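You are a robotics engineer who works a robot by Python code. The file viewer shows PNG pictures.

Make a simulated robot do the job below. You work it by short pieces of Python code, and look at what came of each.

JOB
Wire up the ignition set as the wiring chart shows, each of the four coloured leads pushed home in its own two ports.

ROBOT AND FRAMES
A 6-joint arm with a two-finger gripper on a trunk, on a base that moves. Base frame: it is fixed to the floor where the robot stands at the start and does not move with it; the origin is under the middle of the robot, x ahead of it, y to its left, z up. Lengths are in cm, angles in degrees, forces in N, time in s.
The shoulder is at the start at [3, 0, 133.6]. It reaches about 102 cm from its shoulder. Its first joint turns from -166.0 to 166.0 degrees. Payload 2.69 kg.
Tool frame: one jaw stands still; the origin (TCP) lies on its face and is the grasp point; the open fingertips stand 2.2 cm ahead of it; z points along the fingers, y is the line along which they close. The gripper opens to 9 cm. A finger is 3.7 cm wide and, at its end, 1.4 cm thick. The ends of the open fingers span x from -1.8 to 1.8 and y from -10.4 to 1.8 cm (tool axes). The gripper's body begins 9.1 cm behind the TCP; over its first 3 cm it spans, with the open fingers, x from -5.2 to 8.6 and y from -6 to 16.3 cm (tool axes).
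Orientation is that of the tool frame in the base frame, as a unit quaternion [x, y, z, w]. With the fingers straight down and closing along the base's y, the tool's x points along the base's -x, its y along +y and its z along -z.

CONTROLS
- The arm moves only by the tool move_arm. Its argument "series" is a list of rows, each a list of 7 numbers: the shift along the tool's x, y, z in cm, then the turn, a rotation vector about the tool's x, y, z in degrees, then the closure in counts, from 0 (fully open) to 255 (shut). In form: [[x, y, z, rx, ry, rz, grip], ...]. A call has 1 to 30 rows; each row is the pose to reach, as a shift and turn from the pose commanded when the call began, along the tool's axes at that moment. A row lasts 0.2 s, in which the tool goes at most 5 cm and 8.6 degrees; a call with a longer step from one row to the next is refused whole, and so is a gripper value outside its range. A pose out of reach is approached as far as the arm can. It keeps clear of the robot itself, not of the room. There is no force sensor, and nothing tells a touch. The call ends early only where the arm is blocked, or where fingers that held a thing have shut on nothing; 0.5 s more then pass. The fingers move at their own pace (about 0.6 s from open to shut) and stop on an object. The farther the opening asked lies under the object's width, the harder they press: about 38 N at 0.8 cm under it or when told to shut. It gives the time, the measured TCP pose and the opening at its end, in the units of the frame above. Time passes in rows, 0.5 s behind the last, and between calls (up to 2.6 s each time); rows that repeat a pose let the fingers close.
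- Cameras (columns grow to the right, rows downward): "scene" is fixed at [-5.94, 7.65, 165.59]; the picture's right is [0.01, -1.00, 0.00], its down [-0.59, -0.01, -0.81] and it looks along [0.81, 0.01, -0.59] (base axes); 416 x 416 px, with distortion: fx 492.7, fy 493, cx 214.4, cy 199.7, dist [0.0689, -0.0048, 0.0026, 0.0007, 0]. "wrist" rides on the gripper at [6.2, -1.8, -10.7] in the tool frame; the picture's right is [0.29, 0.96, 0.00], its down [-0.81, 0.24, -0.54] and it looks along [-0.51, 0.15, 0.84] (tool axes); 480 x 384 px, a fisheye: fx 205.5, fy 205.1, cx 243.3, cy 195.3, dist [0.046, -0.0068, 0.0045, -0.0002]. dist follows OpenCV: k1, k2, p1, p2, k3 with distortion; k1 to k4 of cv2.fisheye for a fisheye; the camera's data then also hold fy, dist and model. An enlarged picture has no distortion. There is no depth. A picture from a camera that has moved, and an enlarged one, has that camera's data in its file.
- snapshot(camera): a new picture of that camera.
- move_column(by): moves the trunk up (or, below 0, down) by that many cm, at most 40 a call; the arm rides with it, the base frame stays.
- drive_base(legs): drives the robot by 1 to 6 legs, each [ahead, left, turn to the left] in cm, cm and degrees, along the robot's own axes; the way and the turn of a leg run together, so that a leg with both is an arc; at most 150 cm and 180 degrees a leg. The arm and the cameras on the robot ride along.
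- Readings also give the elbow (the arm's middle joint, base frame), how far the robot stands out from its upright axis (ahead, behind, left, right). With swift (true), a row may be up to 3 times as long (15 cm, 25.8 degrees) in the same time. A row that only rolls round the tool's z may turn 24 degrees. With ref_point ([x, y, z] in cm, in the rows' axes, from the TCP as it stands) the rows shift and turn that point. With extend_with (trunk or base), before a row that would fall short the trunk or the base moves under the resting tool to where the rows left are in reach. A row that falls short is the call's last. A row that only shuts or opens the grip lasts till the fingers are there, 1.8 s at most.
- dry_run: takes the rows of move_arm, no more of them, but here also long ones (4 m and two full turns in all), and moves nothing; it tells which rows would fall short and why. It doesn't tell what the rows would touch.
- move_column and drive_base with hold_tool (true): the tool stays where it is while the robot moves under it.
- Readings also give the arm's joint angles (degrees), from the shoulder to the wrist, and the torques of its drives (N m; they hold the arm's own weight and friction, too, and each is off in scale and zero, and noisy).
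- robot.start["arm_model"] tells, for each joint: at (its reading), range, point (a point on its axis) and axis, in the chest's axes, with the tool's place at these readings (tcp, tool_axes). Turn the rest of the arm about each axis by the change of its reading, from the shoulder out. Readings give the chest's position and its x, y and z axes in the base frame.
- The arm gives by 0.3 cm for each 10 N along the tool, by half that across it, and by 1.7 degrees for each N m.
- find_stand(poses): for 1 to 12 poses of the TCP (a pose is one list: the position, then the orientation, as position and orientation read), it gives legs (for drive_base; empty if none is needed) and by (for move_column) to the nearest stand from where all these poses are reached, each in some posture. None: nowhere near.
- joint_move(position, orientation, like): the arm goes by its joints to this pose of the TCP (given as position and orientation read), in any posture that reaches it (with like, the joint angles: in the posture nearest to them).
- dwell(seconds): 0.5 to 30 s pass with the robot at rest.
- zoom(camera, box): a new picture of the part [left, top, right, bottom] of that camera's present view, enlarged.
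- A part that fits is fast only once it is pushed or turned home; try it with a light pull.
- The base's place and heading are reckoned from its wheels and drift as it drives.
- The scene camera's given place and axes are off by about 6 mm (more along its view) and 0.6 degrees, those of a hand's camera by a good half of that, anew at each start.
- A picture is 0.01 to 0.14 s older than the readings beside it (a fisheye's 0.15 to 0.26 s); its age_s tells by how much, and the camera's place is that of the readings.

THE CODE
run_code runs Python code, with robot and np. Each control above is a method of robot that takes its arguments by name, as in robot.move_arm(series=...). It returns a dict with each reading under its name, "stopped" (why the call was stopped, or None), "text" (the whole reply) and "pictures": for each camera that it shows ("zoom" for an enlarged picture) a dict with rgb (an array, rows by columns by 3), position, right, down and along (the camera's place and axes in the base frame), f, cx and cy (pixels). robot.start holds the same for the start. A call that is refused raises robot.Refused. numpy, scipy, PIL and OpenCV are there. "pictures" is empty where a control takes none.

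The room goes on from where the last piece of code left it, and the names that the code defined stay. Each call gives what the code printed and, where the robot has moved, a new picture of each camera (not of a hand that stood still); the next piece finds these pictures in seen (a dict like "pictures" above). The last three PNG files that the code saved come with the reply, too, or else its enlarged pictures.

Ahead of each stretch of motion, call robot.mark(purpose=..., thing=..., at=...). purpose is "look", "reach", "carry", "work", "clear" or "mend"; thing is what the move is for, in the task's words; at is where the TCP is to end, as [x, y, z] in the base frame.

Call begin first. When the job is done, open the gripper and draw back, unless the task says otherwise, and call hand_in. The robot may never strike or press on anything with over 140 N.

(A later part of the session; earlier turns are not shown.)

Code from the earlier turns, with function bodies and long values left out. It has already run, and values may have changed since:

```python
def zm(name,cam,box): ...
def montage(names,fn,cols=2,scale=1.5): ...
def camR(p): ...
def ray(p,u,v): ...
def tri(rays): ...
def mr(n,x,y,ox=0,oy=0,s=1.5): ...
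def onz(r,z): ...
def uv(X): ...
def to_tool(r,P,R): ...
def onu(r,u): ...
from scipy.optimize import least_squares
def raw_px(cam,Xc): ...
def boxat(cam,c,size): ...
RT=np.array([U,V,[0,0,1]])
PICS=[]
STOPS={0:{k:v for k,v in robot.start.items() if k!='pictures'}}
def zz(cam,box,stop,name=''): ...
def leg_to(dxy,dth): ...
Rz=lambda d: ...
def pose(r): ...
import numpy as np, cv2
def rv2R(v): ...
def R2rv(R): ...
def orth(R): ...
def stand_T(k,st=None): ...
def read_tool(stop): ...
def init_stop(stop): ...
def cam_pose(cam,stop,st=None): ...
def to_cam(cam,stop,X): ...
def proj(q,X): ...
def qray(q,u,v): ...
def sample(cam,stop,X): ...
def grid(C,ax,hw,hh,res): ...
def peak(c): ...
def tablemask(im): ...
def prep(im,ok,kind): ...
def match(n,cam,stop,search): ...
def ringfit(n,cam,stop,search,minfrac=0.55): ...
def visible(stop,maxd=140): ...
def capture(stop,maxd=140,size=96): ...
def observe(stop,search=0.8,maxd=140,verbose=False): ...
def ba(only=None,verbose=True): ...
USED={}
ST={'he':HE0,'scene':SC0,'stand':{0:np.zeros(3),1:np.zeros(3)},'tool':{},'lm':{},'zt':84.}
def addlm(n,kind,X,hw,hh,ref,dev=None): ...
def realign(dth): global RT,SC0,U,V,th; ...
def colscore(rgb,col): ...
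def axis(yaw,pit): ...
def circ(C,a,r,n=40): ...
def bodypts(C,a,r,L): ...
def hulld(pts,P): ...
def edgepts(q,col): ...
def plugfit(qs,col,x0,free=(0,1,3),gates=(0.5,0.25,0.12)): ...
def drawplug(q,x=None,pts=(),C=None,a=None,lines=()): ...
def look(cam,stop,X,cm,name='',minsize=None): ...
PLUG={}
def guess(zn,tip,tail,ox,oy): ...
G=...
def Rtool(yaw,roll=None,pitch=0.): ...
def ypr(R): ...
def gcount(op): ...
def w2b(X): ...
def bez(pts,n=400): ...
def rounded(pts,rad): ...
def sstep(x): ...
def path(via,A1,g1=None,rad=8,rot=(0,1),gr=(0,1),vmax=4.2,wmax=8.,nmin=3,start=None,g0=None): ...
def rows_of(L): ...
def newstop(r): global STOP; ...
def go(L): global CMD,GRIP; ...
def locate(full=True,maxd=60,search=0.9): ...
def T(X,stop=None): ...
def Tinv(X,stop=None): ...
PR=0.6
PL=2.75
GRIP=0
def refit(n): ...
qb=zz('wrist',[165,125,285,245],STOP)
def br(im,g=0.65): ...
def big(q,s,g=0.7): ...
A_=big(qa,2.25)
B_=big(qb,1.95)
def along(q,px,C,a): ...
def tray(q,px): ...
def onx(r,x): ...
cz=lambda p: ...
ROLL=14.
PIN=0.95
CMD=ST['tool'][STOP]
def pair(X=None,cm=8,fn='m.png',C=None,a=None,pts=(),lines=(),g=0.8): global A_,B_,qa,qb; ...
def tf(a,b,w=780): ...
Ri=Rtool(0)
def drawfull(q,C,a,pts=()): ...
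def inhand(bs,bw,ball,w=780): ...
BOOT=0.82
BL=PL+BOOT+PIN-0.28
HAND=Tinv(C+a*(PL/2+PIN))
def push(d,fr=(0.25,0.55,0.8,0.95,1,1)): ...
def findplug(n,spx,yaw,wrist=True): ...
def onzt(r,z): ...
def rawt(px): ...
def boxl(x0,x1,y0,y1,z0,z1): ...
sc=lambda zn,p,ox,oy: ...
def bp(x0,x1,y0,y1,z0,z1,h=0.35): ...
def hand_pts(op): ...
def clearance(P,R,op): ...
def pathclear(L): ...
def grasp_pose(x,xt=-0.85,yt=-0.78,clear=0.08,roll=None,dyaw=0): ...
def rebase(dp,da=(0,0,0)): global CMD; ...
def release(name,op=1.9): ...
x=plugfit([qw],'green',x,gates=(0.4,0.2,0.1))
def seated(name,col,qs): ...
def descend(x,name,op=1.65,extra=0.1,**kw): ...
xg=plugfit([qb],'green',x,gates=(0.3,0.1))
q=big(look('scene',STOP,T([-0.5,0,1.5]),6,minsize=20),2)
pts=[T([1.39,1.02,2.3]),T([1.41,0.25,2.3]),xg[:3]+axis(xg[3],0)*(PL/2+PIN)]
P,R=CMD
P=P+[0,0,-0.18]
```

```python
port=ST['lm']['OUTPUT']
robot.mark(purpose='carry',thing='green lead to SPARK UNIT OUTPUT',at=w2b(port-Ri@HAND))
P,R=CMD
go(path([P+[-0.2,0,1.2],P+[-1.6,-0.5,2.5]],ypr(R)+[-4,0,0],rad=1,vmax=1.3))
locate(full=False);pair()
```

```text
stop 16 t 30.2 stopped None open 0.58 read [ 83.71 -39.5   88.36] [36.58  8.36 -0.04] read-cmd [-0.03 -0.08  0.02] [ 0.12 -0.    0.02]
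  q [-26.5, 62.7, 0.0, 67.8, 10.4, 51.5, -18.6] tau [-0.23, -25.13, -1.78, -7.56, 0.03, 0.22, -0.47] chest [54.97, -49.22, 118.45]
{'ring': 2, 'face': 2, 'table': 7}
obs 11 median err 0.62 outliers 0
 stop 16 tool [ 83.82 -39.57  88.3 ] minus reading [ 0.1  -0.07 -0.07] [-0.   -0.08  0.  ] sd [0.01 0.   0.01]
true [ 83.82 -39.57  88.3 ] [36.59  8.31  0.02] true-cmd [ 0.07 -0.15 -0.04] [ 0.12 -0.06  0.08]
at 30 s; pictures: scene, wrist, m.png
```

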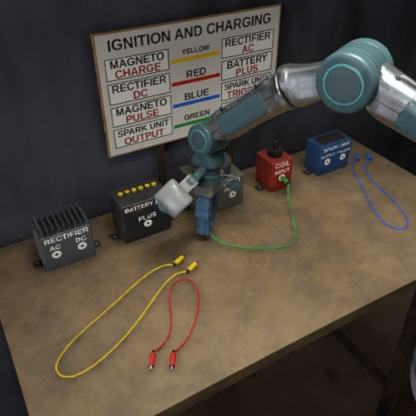

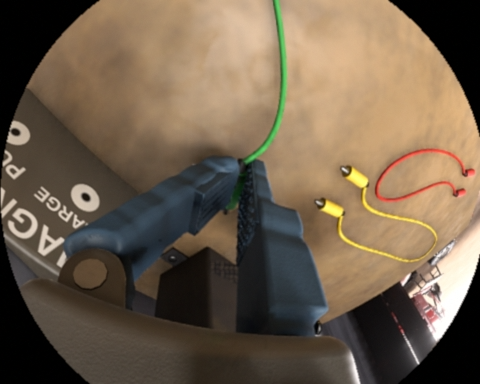

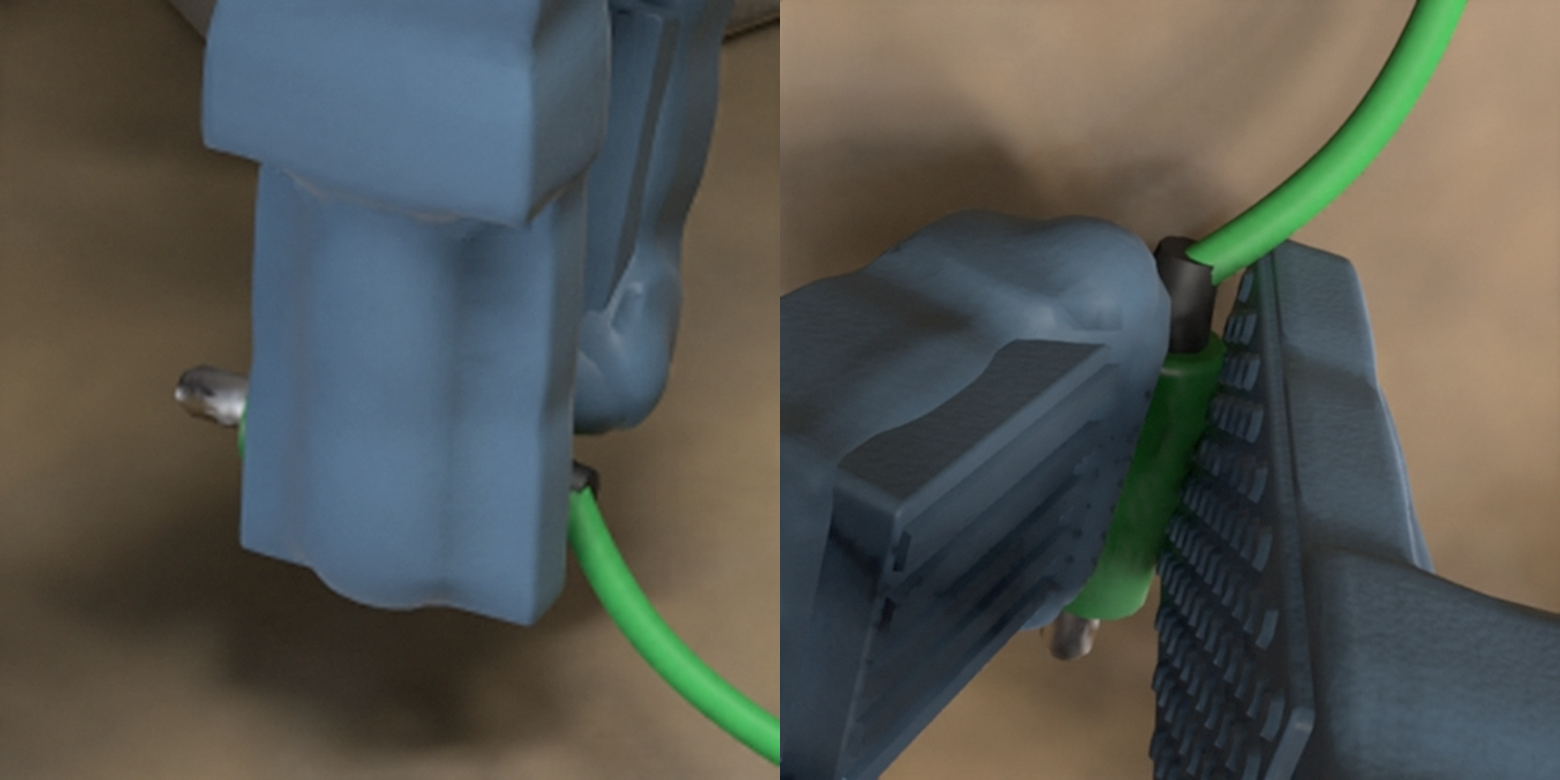

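```python
print(tf((201,392),(1066,635)),tf((592,490),(1184,254)))
C,a=inhand((592,490),(1184,254),(1066,635))
def wrist_only(bw,ball,w=780):
    r1,r2=tray(B_,(bw[0]-w,bw[1])),tray(B_,(ball[0]-w,ball[1]));z=least_squares(lambda z:np.linalg.norm(onzt(r1,z[0])-onzt(r2,z[0]))-BL,[1.5]).x[0]
    p1,p2=onzt(r1,z),onzt(r2,z);return p2+(p2-p1)/BL*0.28,(p2-p1)/BL
print(wrist_only((1184,254),(1066,635)))
HAND=(Tinv(C+a*(PL/2+PIN))+tf((201,392),(1066,635))[0]+[-0.28,0,0])/2;print(HAND)
assert abs(HAND[2]-1.6)<0.25
Ri=Rtool(0);Pi=port-Ri@HAND+[-0.35,0,0]
robot.mark(purpose='carry',thing='green lead to SPARK UNIT OUTPUT',at=w2b(Pi))
L=path([[78,-52,93],[78,-76,93],[Pi[0]-4.5,Pi[1],Pi[2]],Pi],[0,ROLL,0],rad=8,rot=(0,0.6));print(len(L),min(pathclear(L)))
go(L);locate();pair(pts=[port,T(HAND)]);print('to port',ST['lm']['OUTPUT']-T(HAND))
```

```text
(array([-2.97, -0.5 ,  1.59]), 'h', np.float64(2.86), np.float64(0.005)) (array([ 1.34, -0.55,  1.52]), 'h', np.float64(2.92), np.float64(0.01))
boot [ 1.34 -0.55  1.52] miss 0.01 tip [-3.18 -0.51  1.52] axis [-1.    0.01 -0.  ]
(array([-3.2 , -0.51,  1.55]), array([-1.  ,  0.01,  0.  ]))
[-3.22 -0.51  1.56]
16 (1.89, 'su')
stop 17 t 34.4 stopped None open 0.56 read [ 88.42 -86.33  89.89] [ 0.03 14.27  0.02] read-cmd [ 0.13  0.   -0.05] [0.03 0.27 0.02]
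  q [15.9, 61.0, 0.0, 69.7, 16.7, 54.7, -28.1] tau [-0.08, -25.26, -1.58, -7.46, 0.27, 0.25, -0.48] chest [55.13, -49.56, 118.46]
{'ring': 1, 'face': 5, 'chart': 2, 'table': 9}
obs 580 median err 0.38 outliers 0
 stop 14 tool [ 85.39 -39.06  86.33] minus reading [ 0.04 -0.12  0.24] [-0.01  0.09  0.06] sd [0.03 0.02 0.02]
 stop 15 tool [ 85.4  -39.03  86.14] minus reading [ 0.05 -0.09  0.05] [-0.01 -0.02  0.02] sd [0.03 0.02 0.02]
 stop 16 tool [ 83.79 -39.52  88.28] minus reading [ 0.07 -0.03 -0.09] [ 0.   -0.09 -0.  ] sd [0.02 0.02 0.02]
 stop 17 tool [ 88.35 -86.45  89.94] minus reading [-0.07 -0.12  0.05] [ 0.04 -0.   -0.03] sd [0.03 0.03 0.02]
 he [  6.26  -1.9  -10.67] [ 0.12  0.05 -0.13] sd [0. 0. 0.] zt 83.76 stand {0: array([-0.17, -1.76,  0.65]), 1: array([0., 0., 0.])}
true [ 88.35 -86.45  89.94] [ 0.01 14.31  0.02] true-cmd [ 0.07 -0.12  0.01] [0.01 0.31 0.02]
to port [ 0.31  0.13 -0.05]
at 34 s; pictures: scene, wrist, m.png
```

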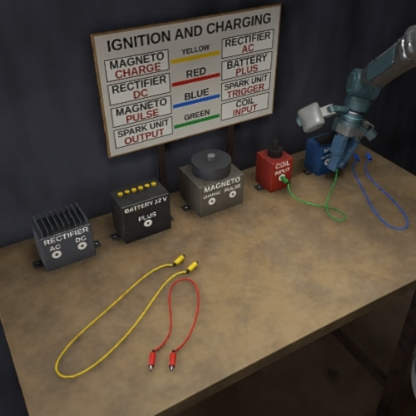

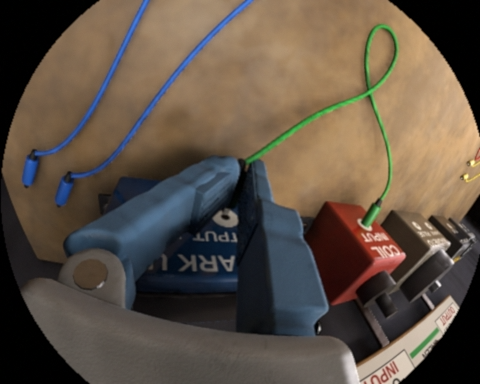

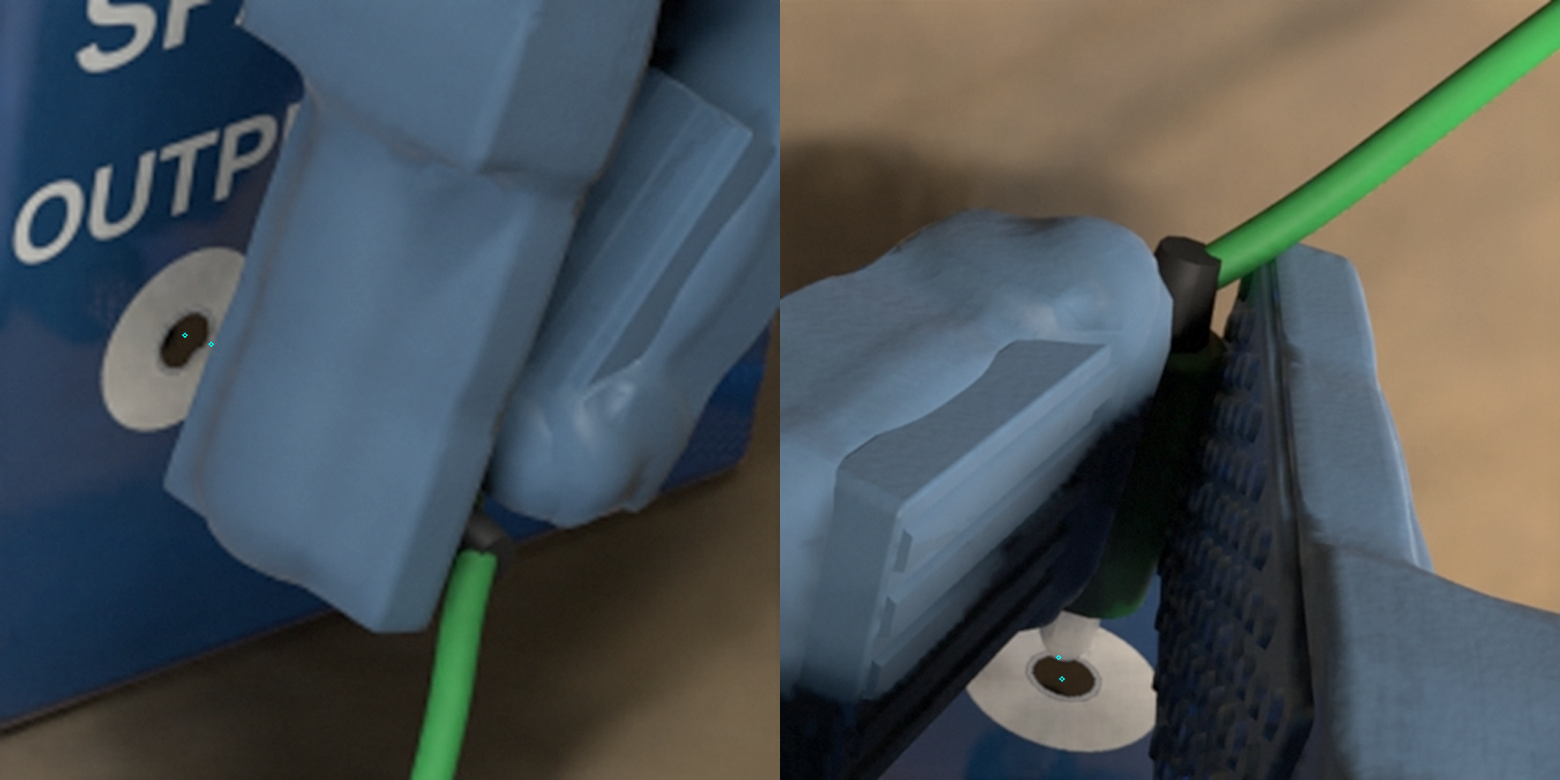

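```python
def pushin(name,label,over=0.5,dv=0,dz=0):
    global port
    port=ST['lm'][name];e=port-T(HAND)+[0,dv,dz];P,R=CMD;tot=e[0]+0.93+over
    robot.mark(purpose='work',thing=label,at=w2b(port-Ri@HAND+[PIN,0,0]))
    xs=[max(0.05,e[0]*0.4),max(0.1,e[0]),e[0]+0.45,e[0]+1.0,tot];go([(P+[x_,e[1],e[2]],R,GRIP) for x_ in xs]);USED[name]=STOP
    locate(full=False);pair(pts=[port,T(HAND)]);print('to port',port-T(HAND))
pushin('OUTPUT','green plug into SPARK UNIT OUTPUT',dv=-0.02)
```

```text
stop 18 t 36.0 stopped stopped in row 5: the held thing left the tool; the commanded pose is now the measured one open 0.01 read [ 89.87 -86.18  89.88] [ 0.03 14.32 -0.22] read-cmd [-0.16  0.04 -0.  ] [ 0.03  0.32 -0.22]
  q [15.5, 63.1, 0.0, 65.0, 16.2, 57.3, -26.7] tau [-0.72, -26.08, -1.69, -8.65, 0.4, -0.89, -0.38] chest [55.09, -49.58, 118.45]
clock: 36.0
position: [122.04, -25.07, 89.91]
orientation: [-0.275, 0.953, 0.119, -0.036]
opening: 0.01
joint angles: [15.5, 63.1, 0.0, 65.0, 16.2, 57.3, -26.7]
joint torques: [-0.72, -26.08, -1.69, -8.65, 0.4, -0.89, -0.38]
elbow: [94.1, -38.62, 133.63]
joints allow a turn about the tool's z of: [190.0, -140.0]
trunk travel left (down, up): [-25.4, 28.6]
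robot x, y, heading: [54.97, -49.48, 30.4]
stands out: [78.1, 27.0, 27.0, 27.0]
chest position: [55.09, -49.58, 118.45]
chest axes: [[0.8624, 0.5062, -0.0036], [-0.5062, 0.8624, 0.0009], [0.0036, 0.0011, 1.0]]
stopped in row 5: the held thing left the tool; the commanded pose is now the measured one
{'ring': 1, 'face': 4, 'chart': 2, 'table': 8}
obs 15 median err 0.83 outliers 0
 stop 18 tool [ 89.86 -86.19  89.96] minus reading [-0.   -0.    0.07] [-0.05 -0.01  0.02] sd [0.01 0.01 0.01]
true [ 89.86 -86.19  89.96] [ 0.04 14.27 -0.21] true-cmd [-0.16  0.03  0.07] [ 0.04  0.27 -0.21]
to port [-1.2  -0.13 -0.05]
at 36 s; pictures: scene, wrist, m.png
```

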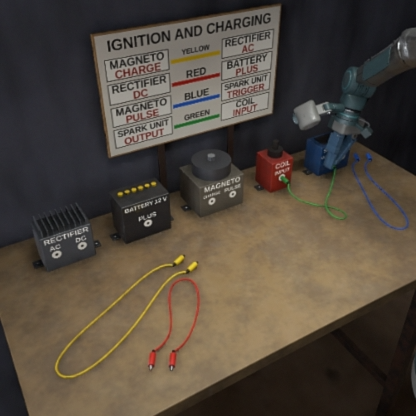

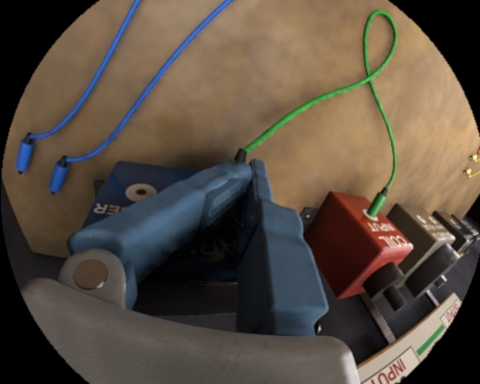

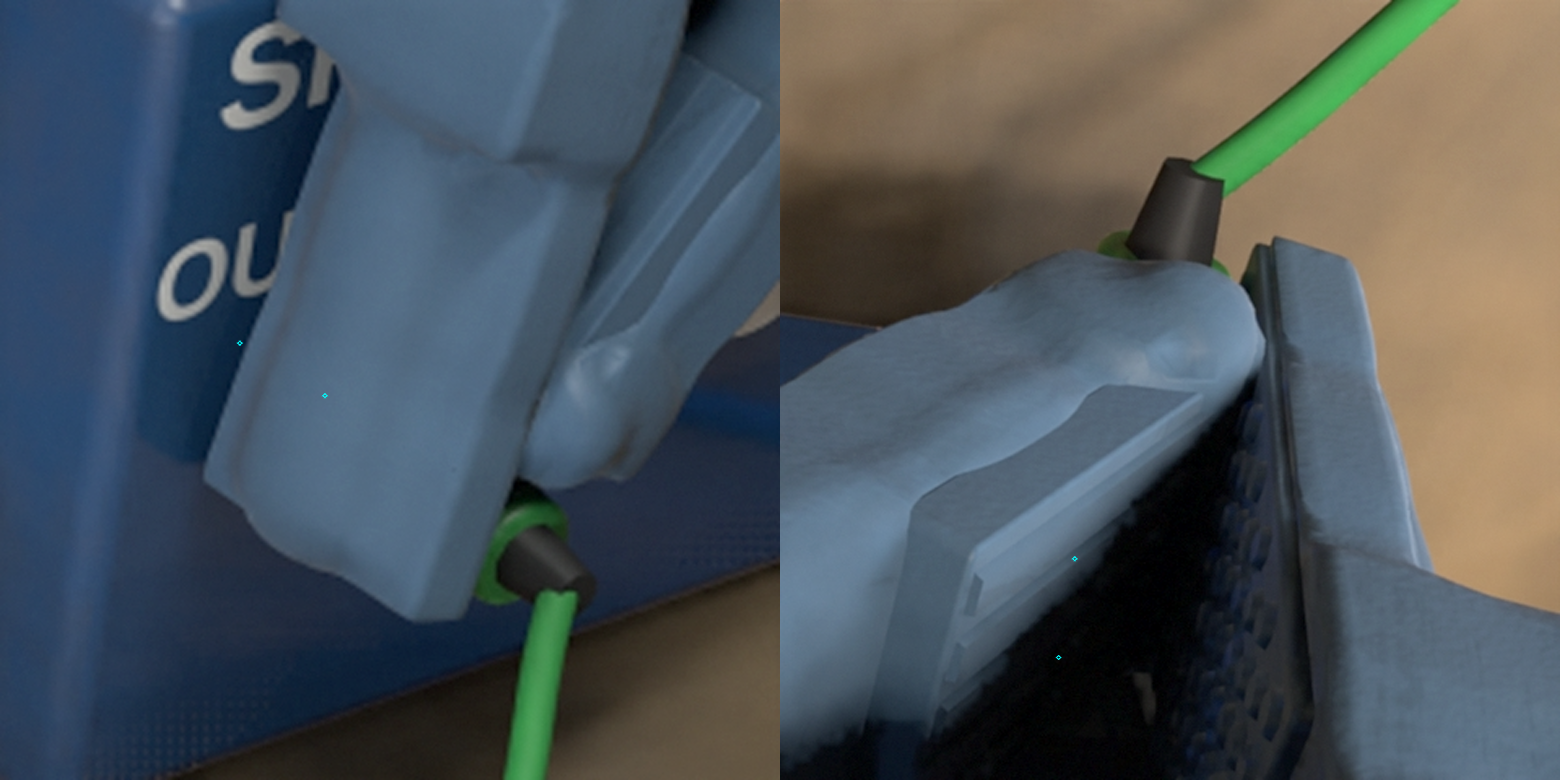

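```python
X,e=tri([qray(A_,578,595),qray(B_,1195-780,170)]);print(X-port,e,Tinv(X))
X2,e=tri([qray(A_,525,556),qray(B_,1168-780,262)]);print(X2-port,e)
```

```text
[-4.    0.07 -0.25] [0.02 0.02] [ 1.98 -0.65  1.86]
[-3.16  0.06 -0.22] [0.04 0.04]
at 36 s; pictures: none, as the robot has not moved
```

```python
CMD=ST['tool'][STOP];P,R=CMD
a=(port+[0.3,0,0]-X);a/=np.linalg.norm(a);C=X+a*(BOOT+PL/2);print(a,C-port,Tinv(C))
Rg=Rtool(-0.5,pitch=3.);Pg=C-Rg@[-0.92,-0.72,0.7]
robot.mark(purpose='mend',thing='green plug in SPARK UNIT OUTPUT',at=w2b(Pg))
P1=P+[-0.03,0.05,0.35];P2=P+[-0.45,0.1,0.4];g=gcount(1.9)
L=[(P1,R,255),(P2,Rtool(0,pitch=1),255),(P2+[-0.25,0,0],Rtool(0,pitch=2),g)]
L+=path([Pg],ypr(Rg),start=L[-1][:2],g0=g,nmin=4)
go(L);locate(full=False);pair(C=C,a=a);print(Tinv(C))
```

```text
[ 1.   -0.02  0.06] [-1.81  0.03 -0.12] [-0.21 -0.65  1.71]
stop 19 t 37.9 stopped None open 1.86 read [ 89.08 -85.94  88.99] [-0.44 14.04  2.77] read-cmd [-0.03 -0.08  0.06] [ 0.06  0.04 -0.23]
  q [15.7, 61.0, 0.0, 71.5, 18.6, 50.4, -29.7] tau [-0.62, -24.49, -1.35, -7.94, 0.09, 0.38, -0.28] chest [55.13, -49.57, 118.46]
{'face': 6, 'chart': 2, 'table': 6}
obs 14 median err 0.69 outliers 0
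 stop 19 tool [ 88.97 -85.88  88.92] minus reading [-0.11  0.05 -0.07] [ 0.05 -0.05  0.  ] sd [0.01 0.01 0.01]
true [ 88.97 -85.88  88.92] [-0.45 14.08  2.82] true-cmd [-0.14 -0.03 -0.02] [ 0.05  0.08 -0.18]
[-1.07 -0.69  0.69]
at 38 s; pictures: scene, wrist, m.png
```

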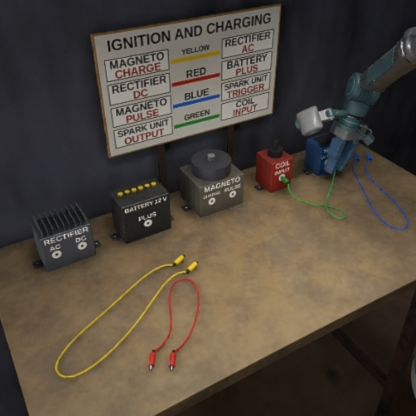

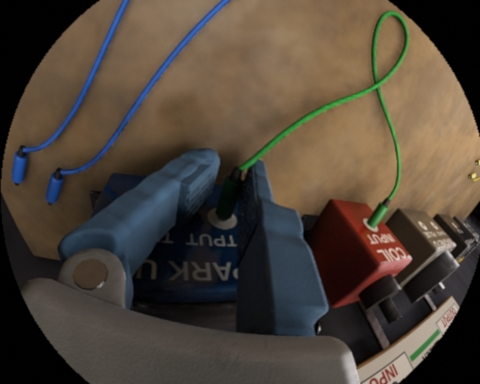

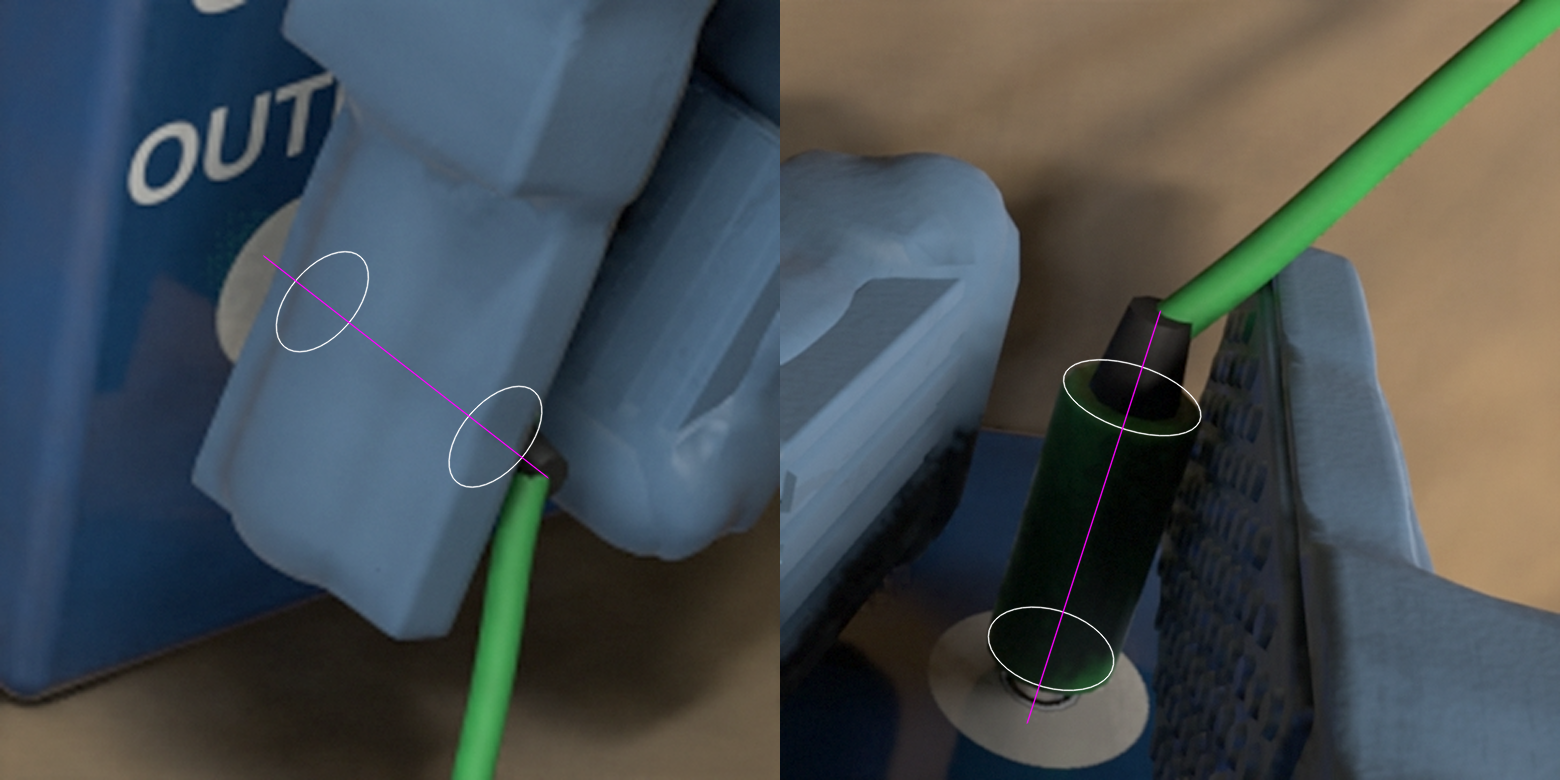

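```python
P,R=CMD;P=P-0.13*R[:,1]
HAND=Tinv(C+a*(PL/2+PIN))+[0,0.13,0];print(HAND)
robot.mark(purpose='mend',thing='green plug in SPARK UNIT OUTPUT',at=w2b(P))
go([(P,R,255)])
P,R=CMD;tipw=P+R@HAND;L=[]
for dx,pit in[(0.15,1.8),(0.4,0.5),(0.75,0.2),(1.05,0.2)]:
    Rn=Rtool(-0.2,pitch=pit);L.append((tipw+[dx,0,0]-Rn@HAND,Rn,255))
robot.mark(purpose='work',thing='green plug into SPARK UNIT OUTPUT',at=w2b(L[-1][0]-[0.6,0,0]))
go(L);locate(full=False);pair(pts=[port,T(HAND)],g=0.6);print('to port',port-T(HAND))
```

```text
[-3.39 -0.57  0.67]
stop 20 t 38.5 stopped None open 1.08 read [ 89.1  -86.08  88.96] [-0.52 14.03  2.99] read-cmd [-0.01 -0.1   0.05] [-0.02  0.03 -0.01]
  q [15.8, 61.0, 0.0, 71.5, 18.7, 50.2, -29.8] tau [-1.99, -24.21, -1.95, -6.69, 0.53, 0.77, -0.41] chest [55.15, -49.6, 118.46]
stop 21 t 39.6 stopped None open 1.08 read [ 89.54 -86.19  89.03] [-0.38 13.98 -0.09] read-cmd [-0.66 -0.19 -0.04] [-0.18 -0.02 -0.29]
  q [15.3, 63.6, 0.0, 65.6, 16.2, 56.0, -26.5] tau [-3.98, -27.21, -1.05, -13.95, 2.05, -4.96, -0.53] chest [54.96, -49.65, 118.41]
{'face': 4, 'chart': 2, 'table': 3}
obs 9 median err 0.56 outliers 0
 stop 21 tool [ 89.48 -86.12  89.1 ] minus reading [-0.06  0.07  0.07] [ 0.03 -0.06 -0.02] sd [0.01 0.02 0.01]
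true [ 89.48 -86.12  89.1 ] [-0.4  14.01 -0.04] true-cmd [-0.72 -0.12  0.03] [-0.2   0.01 -0.24]
to port [-0.99  0.11 -0.06]
at 40 s; pictures: scene, wrist, m.png
```

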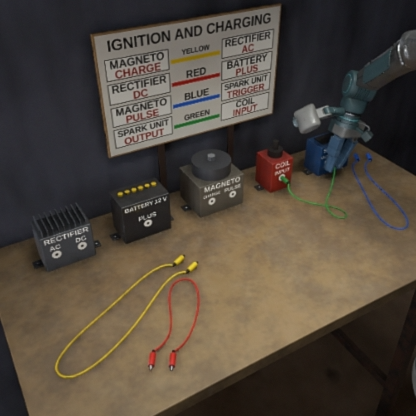

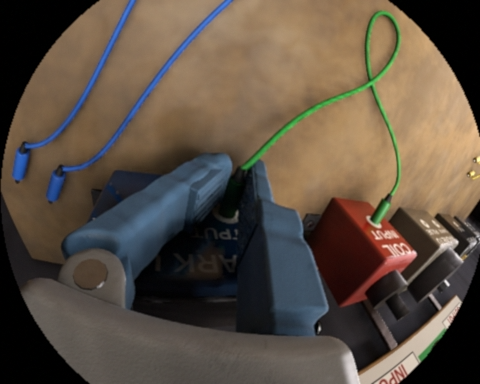

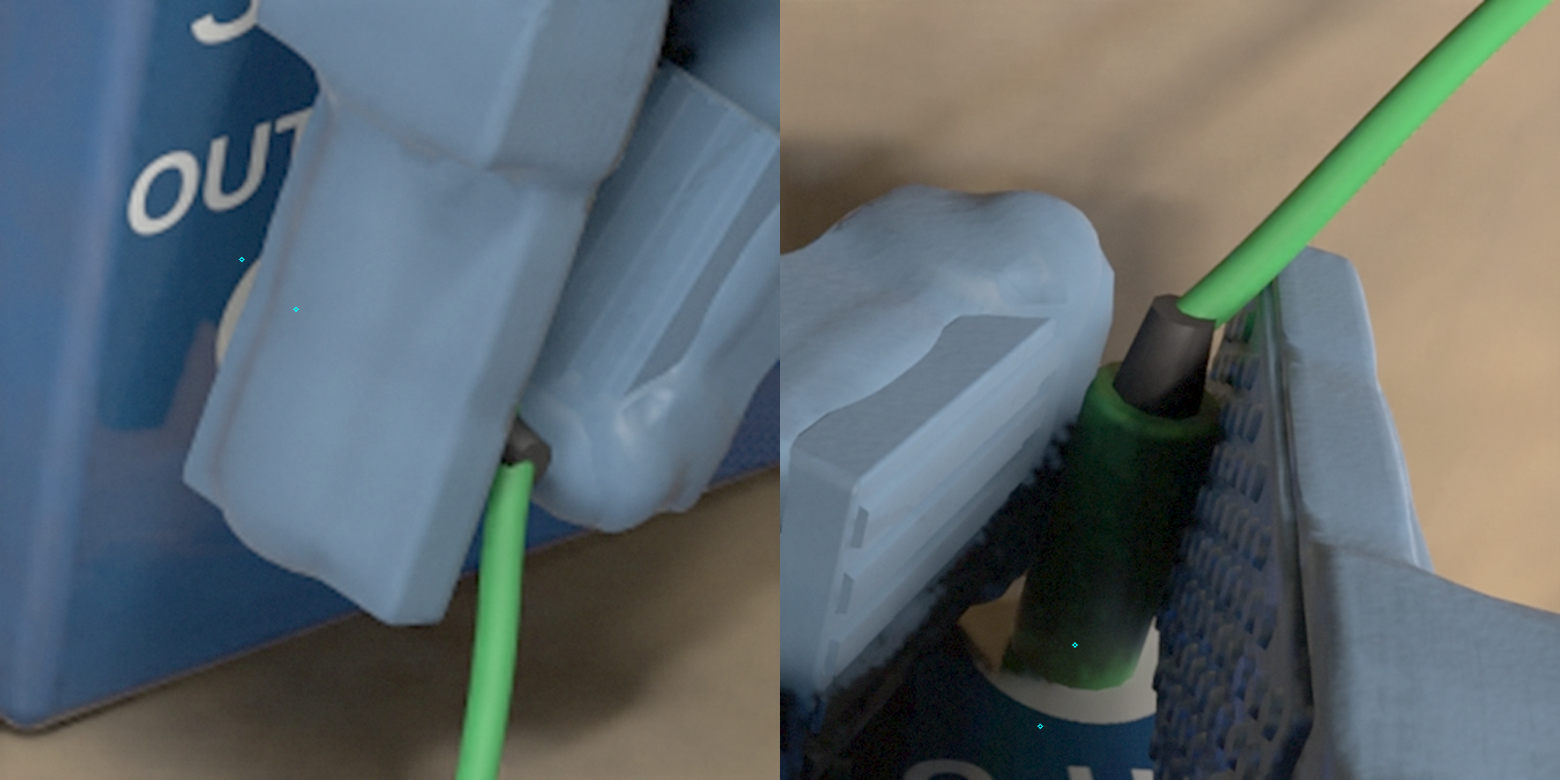

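```python
def pull(label,d=0.8,dv=0,dz=0):
    robot.mark(purpose='work',thing=label+', light pull',at=w2b(ST['tool'][STOP][0]))
    push([-d,dv,dz],fr=(0.6,1));locate(full=False);print('to port',port-T(HAND))
pull('green plug in SPARK UNIT OUTPUT',0.8,0.07)
ims=[]
for n in('bL','bR'):
    x=refit(n);qs=[look('scene',STOP,x[:3],9,minsize=24),look('wrist',STOP,x[:3],7,minsize=24)]
    x=PLUG[n]=plugfit(qs,'blue',x,gates=(0.4,0.2,0.1));ims+=[drawfull(big(q,1.3),x[:3],axis(x[3],0)) for q in qs]
montage(ims,'m.png',scale=1)
```

```text
stop 22 t 40.3 stopped None open 1.08 read [ 89.51 -86.18  89.09] [-0.3  13.94  0.3 ] read-cmd [ 0.11 -0.25  0.01] [-0.1  -0.06  0.1 ]
  q [15.4, 62.7, 0.0, 67.3, 16.5, 54.7, -27.1] tau [-1.77, -24.04, -1.65, -7.07, 0.68, 1.16, -0.5] chest [55.07, -49.48, 118.52]
{'face': 4, 'chart': 2, 'table': 5}
obs 11 median err 0.67 outliers 0
 stop 22 tool [ 89.48 -86.11  89.08] minus reading [-0.03  0.07 -0.  ] [ 0.04  0.05 -0.09] sd [0.01 0.01 0.01]
true [ 89.48 -86.11  89.08] [-0.39 13.97  0.25] true-cmd [ 0.09 -0.18  0.01] [-0.19 -0.03  0.05]
to port [-0.99  0.1  -0.05]
blue fit [  93.96 -101.04   84.44  -28.19    0.      0.6     2.75] n [197, 162] med mm [0.15, 0.09]
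blue fit [  93.96 -101.04   84.44  -28.      0.      0.6     2.75] n [261, 321] med mm [0.11, 0.13]
blue fit [  92.12 -104.55   84.44  -27.8     0.      0.6     2.75] n [195, 165] med mm [0.17, 0.08]
blue fit [  92.11 -104.53   84.44  -28.07    0.      0.6     2.75] n [255, 139] med mm [0.15, 0.1]
at 40 s; pictures: scene, wrist, m.png
```

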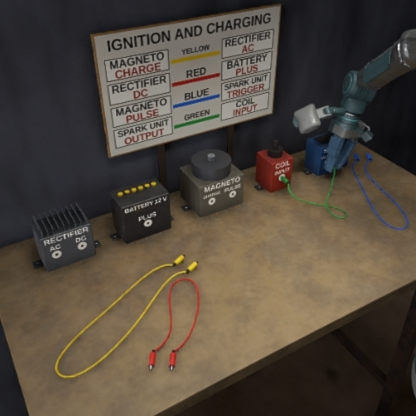

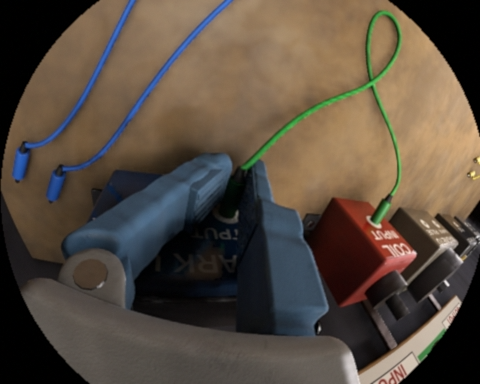

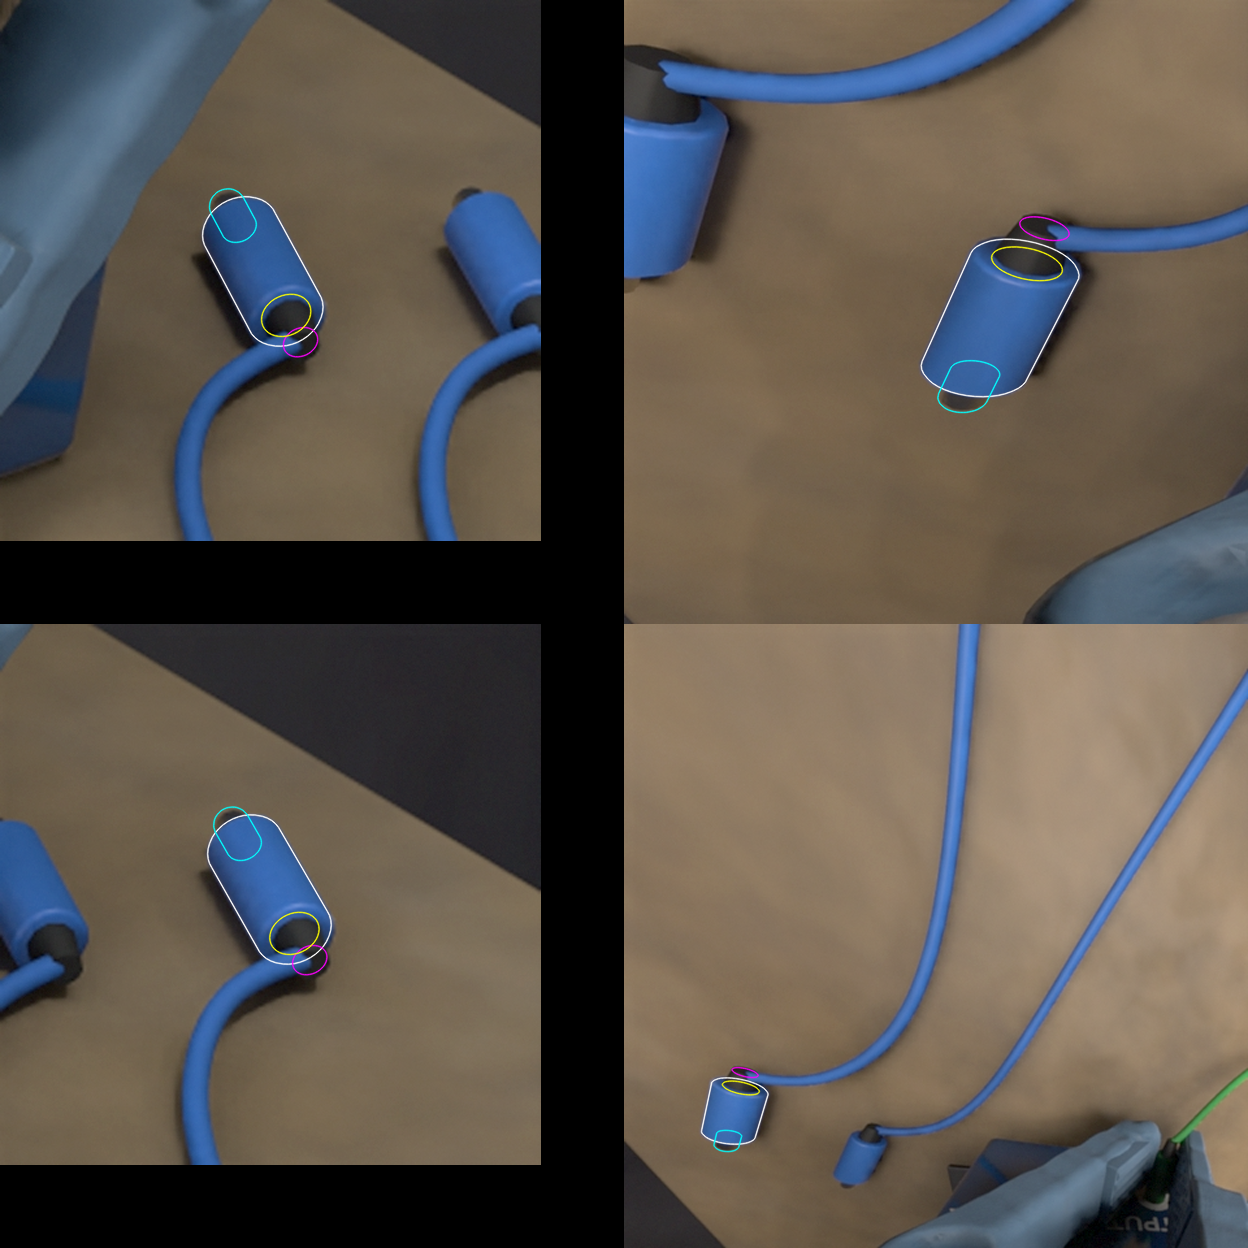

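```python
GROLL=18.5
x=PLUG['bL'];Pg,Rg,c=grasp_pose(x,roll=GROLL,yt=-0.68,xt=-0.8);Ph=Pg+[0,0,1.8];print(c,clearance(Pg,Rg,1.6))
def release(name,op=1.6,up=1.5):
    P,R=CMD;g=gcount(op);P1=P+[0.06,0.08,0]
    L=[(P1,R,g),(P1+[0,0.03,0.15],R,g),(P1+[-0.1,0.08,up*0.6],R,g),(P1+[-0.5,0.1,up],R,g)]
    return L
def leave_to(name,nxt,via,Ph,Rg,Pg,up=1.5,rot=(0.05,0.9),rad=6,op=1.6):
    Lr=release(name,op,up);L=path(via+[Ph],ypr(Rg),start=Lr[-1][:2],g0=Lr[-1][2],rad=rad,rot=rot);cl=pathclear(L);print(len(L),min(cl));assert min(cl)[0]>0.7
    t=robot.dry_run(series=rows_of(L))['text'];print(t);assert 'every row' in t
    robot.mark(purpose='clear',thing=name,at=w2b(Lr[-1][0]));go(Lr)
    robot.mark(purpose='reach',thing=nxt,at=w2b(Pg));go(L)
def hoverlook(n,done=()):
    global x
    locate();col=G[n][0];x=PLUG[n];qw=look('wrist',STOP,x[:3],8);x=PLUG[n]=plugfit([qw],col,x,gates=(0.4,0.2,0.1));print(Tinv(x[:3]))
    a=axis(x[3],0);l=np.cross([0,0,1],a);im,_=sample('wrist',STOP,grid(x[:3]-a*1.0-[0,0,0.05],(-l,-a),3.11,3.11,0.01));im=im.astype(np.uint8).copy()
    cv2.rectangle(im,(311-45-100,311-20-150),(311-45,311-20+145),(0,255,255),1)
    ims=[drawfull(big(qw,1.3),x[:3],a),im]
    for p,c_ in done:
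        q=look('scene',STOP,ST['lm'][p]-[1.5,0,0],7,minsize=20)
        try: ims.append(drawfull(big(q,1.5),*seated(p,c_,[q])))
        except Exception as e: ims.append(big(q,1.5)['rgb'])
    montage(ims,'m.png',cols=3,scale=1)
leave_to('green plug in SPARK UNIT OUTPUT','blue lead, first plug',[[86.8,-88,92.5],[87.2,-99.5,91]],Ph,Rg,Pg,up=2.3,rad=5)
hoverlook('bL',[('OUTPUT','green')])
```

```text
[-0.8  -0.68  1.42] (2.57, 'su', array([1.55, 1.5 , 2.3 ]))
8 (1.74, 'su')
every row is in reach
stop 23 t 41.5 stopped None open 1.56 read [ 89.04 -85.79  91.46] [-0.37 13.87  0.32] read-cmd [ 0.08 -0.04  0.09] [-0.17 -0.13  0.12]
  q [15.3, 59.8, 0.0, 69.3, 16.4, 55.5, -26.7] tau [-1.28, -23.95, -1.73, -8.42, 0.15, 0.38, -0.34] chest [55.06, -49.52, 118.47]
stop 24 t 43.7 stopped None open 1.56 read [  93.27 -100.62   87.79] [-28.01  18.3   -0.02] read-cmd [-0.07 -0.13  0.01] [-0.01 -0.2  -0.02]
  q [26.5, 76.2, 0.0, 40.8, 20.4, 64.3, -9.5] tau [-0.39, -27.03, -1.27, -9.34, 0.45, 0.09, -0.49] chest [55.01, -49.66, 118.45]
{'ring': 1, 'face': 7, 'table': 2}
obs 639 median err 0.39 outliers 0
 stop 21 tool [ 89.51 -86.14  89.1 ] minus reading [-0.03  0.04  0.06] [ 0.03 -0.04 -0.01] sd [0.02 0.02 0.02]
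 stop 22 tool [ 89.51 -86.13  89.07] minus reading [-0.    0.05 -0.01] [ 0.04  0.06 -0.07] sd [0.02 0.02 0.02]
 stop 23 tool [ 89.04 -85.79  91.46] minus reading [0. 0. 0.] [0. 0. 0.] sd [0.07 0.07 0.07]
 stop 24 tool [  93.2  -100.53   87.81] minus reading [-0.07  0.09  0.02] [-0.04 -0.04 -0.05] sd [0.03 0.03 0.02]
 he [  6.26  -1.9  -10.67] [ 0.11  0.05 -0.14] sd [0. 0. 0.] zt 83.75 stand {0: array([-0.21, -1.79,  0.66]), 1: array([0., 0., 0.])}
true [  93.2  -100.53   87.81] [-28.06  18.28   0.04] true-cmd [-0.14 -0.04  0.03] [-0.06 -0.22  0.04]
blue fit [  94.16 -100.93   84.44  -21.93    0.      0.6     2.75] n [306] med mm [0.41]
[-1.03 -0.96  3.23]
OUTPUT green gap, yaw, pitch [-0.01  0.93  0.56]
at 44 s; pictures: scene, wrist, m.png
```

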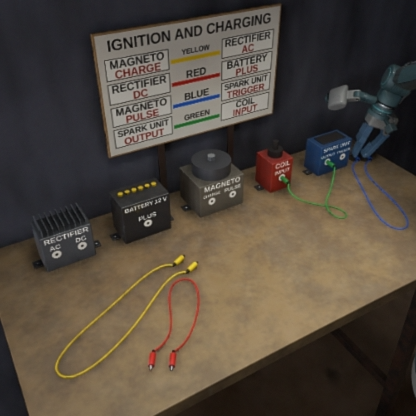

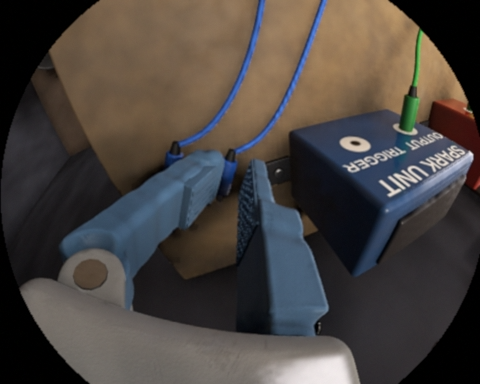

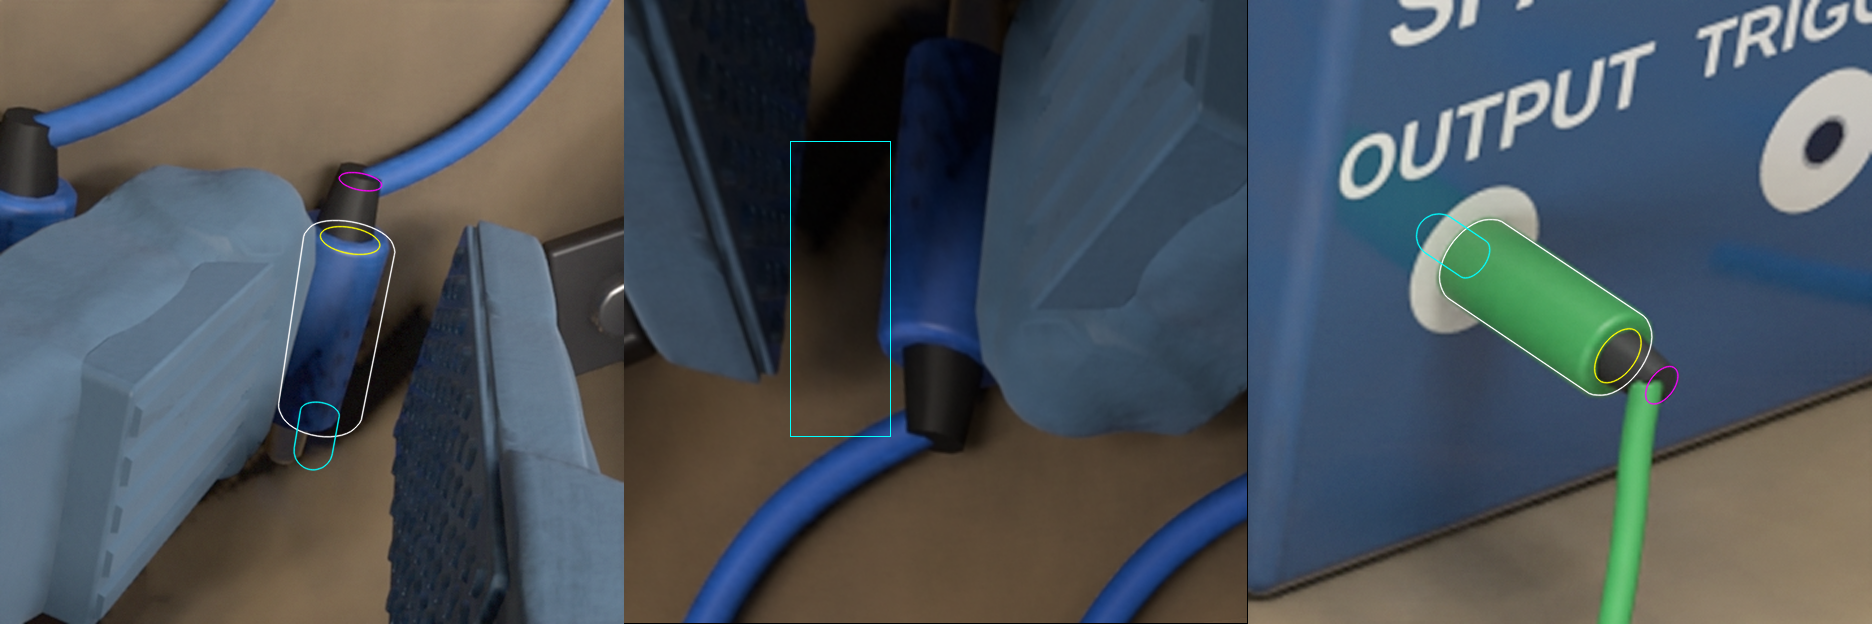

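```python
def ends(q,boot,ball):
    z=ST['zt']+.67;b,t=onz(qray(q,*boot),z),onz(qray(q,*ball),z);d=t-b;l=np.linalg.norm(d);C=(b+t)/2+d/l*(BOOT+PL/2-BL/2);print('len',round(l,2),'of',BL)
    return np.r_[C,np.degrees(np.arctan2(d[1],d[0])),0,PR,PL]
qw=[q for q in PICS if q['stop']==STOP and q['cam']=='wrist' and q['name']==''][-1]
x=ends(big(qw,1.3),(351,171),(288,443));print(x);assert np.hypot(x[0]-93.97,x[1]+101.06)<0.15
x[3]=-28.1;PLUG['bL']=x
go(descend(x,'blue lead, first plug',op=1.25,roll=GROLL,yt=-0.7,xt=-0.82,extra=0.12))
locate(full=False);pair(C=x[:3],a=axis(x[3],0));print(Tinv(x[:3]),'tip height',T([0,0.1,2.29])[2]-ST['zt'])
```

```text
len 4.24 of 4.239999999999999
[  93.95 -101.12   84.42  -25.33    0.      0.6     2.75]
clear (2.62, 'su', array([1.55, 1.5 , 2.3 ]))
stop 25 t 44.7 stopped None open 1.17 read [  93.32 -100.61   86.04] [-27.96  18.34  -0.08] read-cmd [-0.09 -0.09  0.2 ] [ 0.11 -0.29 -0.06]
  q [26.4, 78.4, 0.0, 39.1, 20.5, 64.0, -9.6] tau [-0.44, -24.6, -1.4, -8.04, 0.45, -0.49, -0.5] chest [54.98, -49.67, 118.45]
{'ring': 1, 'face': 5, 'table': 1}
obs 7 median err 0.23 outliers 0
 stop 25 tool [  93.29 -100.46   86.04] minus reading [-0.02  0.15 -0.  ] [-0.05 -0.09 -0.07] sd [0.02 0.02 0.01]
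true [  93.29 -100.46   86.04] [-28.03  18.34   0.02] true-cmd [-0.12  0.07  0.19] [ 0.04 -0.29  0.04]
[-0.89 -0.78  1.45] tip height 0.15124142440237165
at 46 s; pictures: scene, wrist, m.png
```

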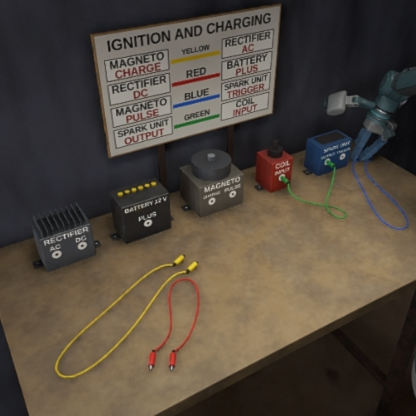

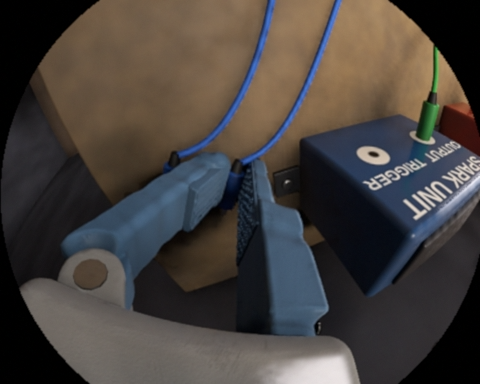

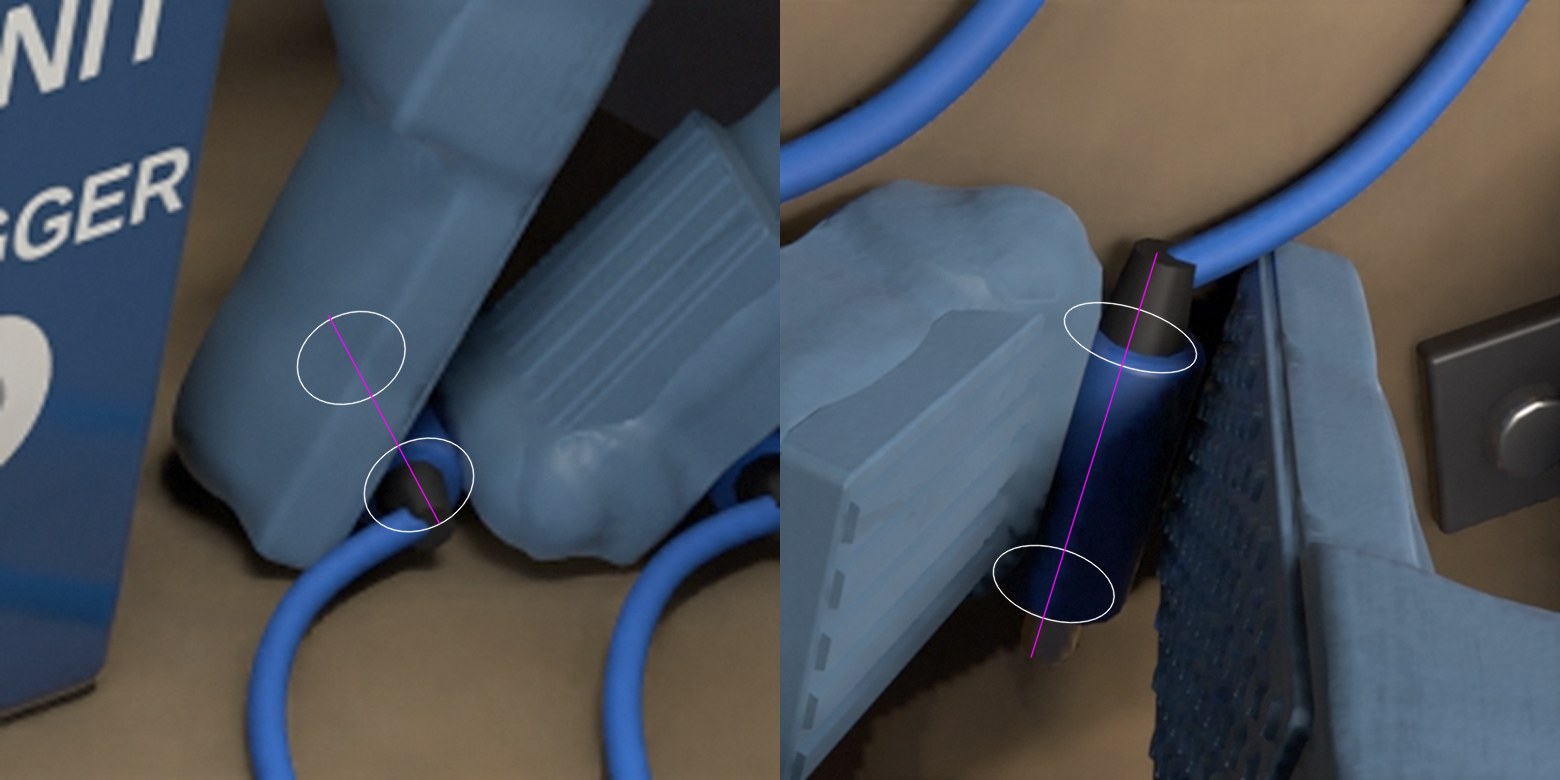

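```python
def close(dz=-0.2,dy=-0.03):
    P,R=CMD;P=P+[0,0,dz]+dy*R[:,1];r=go([(P,R,GRIP),(P,R,255)]);locate(full=False);pair();print('tip height',T([0,0.1,2.29])[2]-ST['zt']);return r
r=close()
```

```text
stop 26 t 46.2 stopped None open 0.85 read [  93.34 -100.5    86.05] [-27.93  18.58  -0.05] read-cmd [-0.05  0.05  0.42] [ 0.13 -0.05 -0.03]
  q [26.5, 78.7, 0.0, 38.6, 20.7, 64.2, -9.7] tau [0.13, -22.89, -1.5, -7.75, -0.23, -0.8, -0.42] chest [55.06, -49.68, 118.5]
{'ring': 1, 'face': 5, 'table': 1}
obs 7 median err 0.4 outliers 0
 stop 26 tool [  93.3  -100.46   86.03] minus reading [-0.04  0.05 -0.02] [-0.09 -0.07 -0.06] sd [0.02 0.02 0.01]
true [  93.3  -100.46   86.03] [-27.99  18.53   0.05] true-cmd [-0.1   0.09  0.39] [ 0.08 -0.1   0.07]
tip height 0.1444298798432584
at 46 s; pictures: scene, wrist, m.png
```

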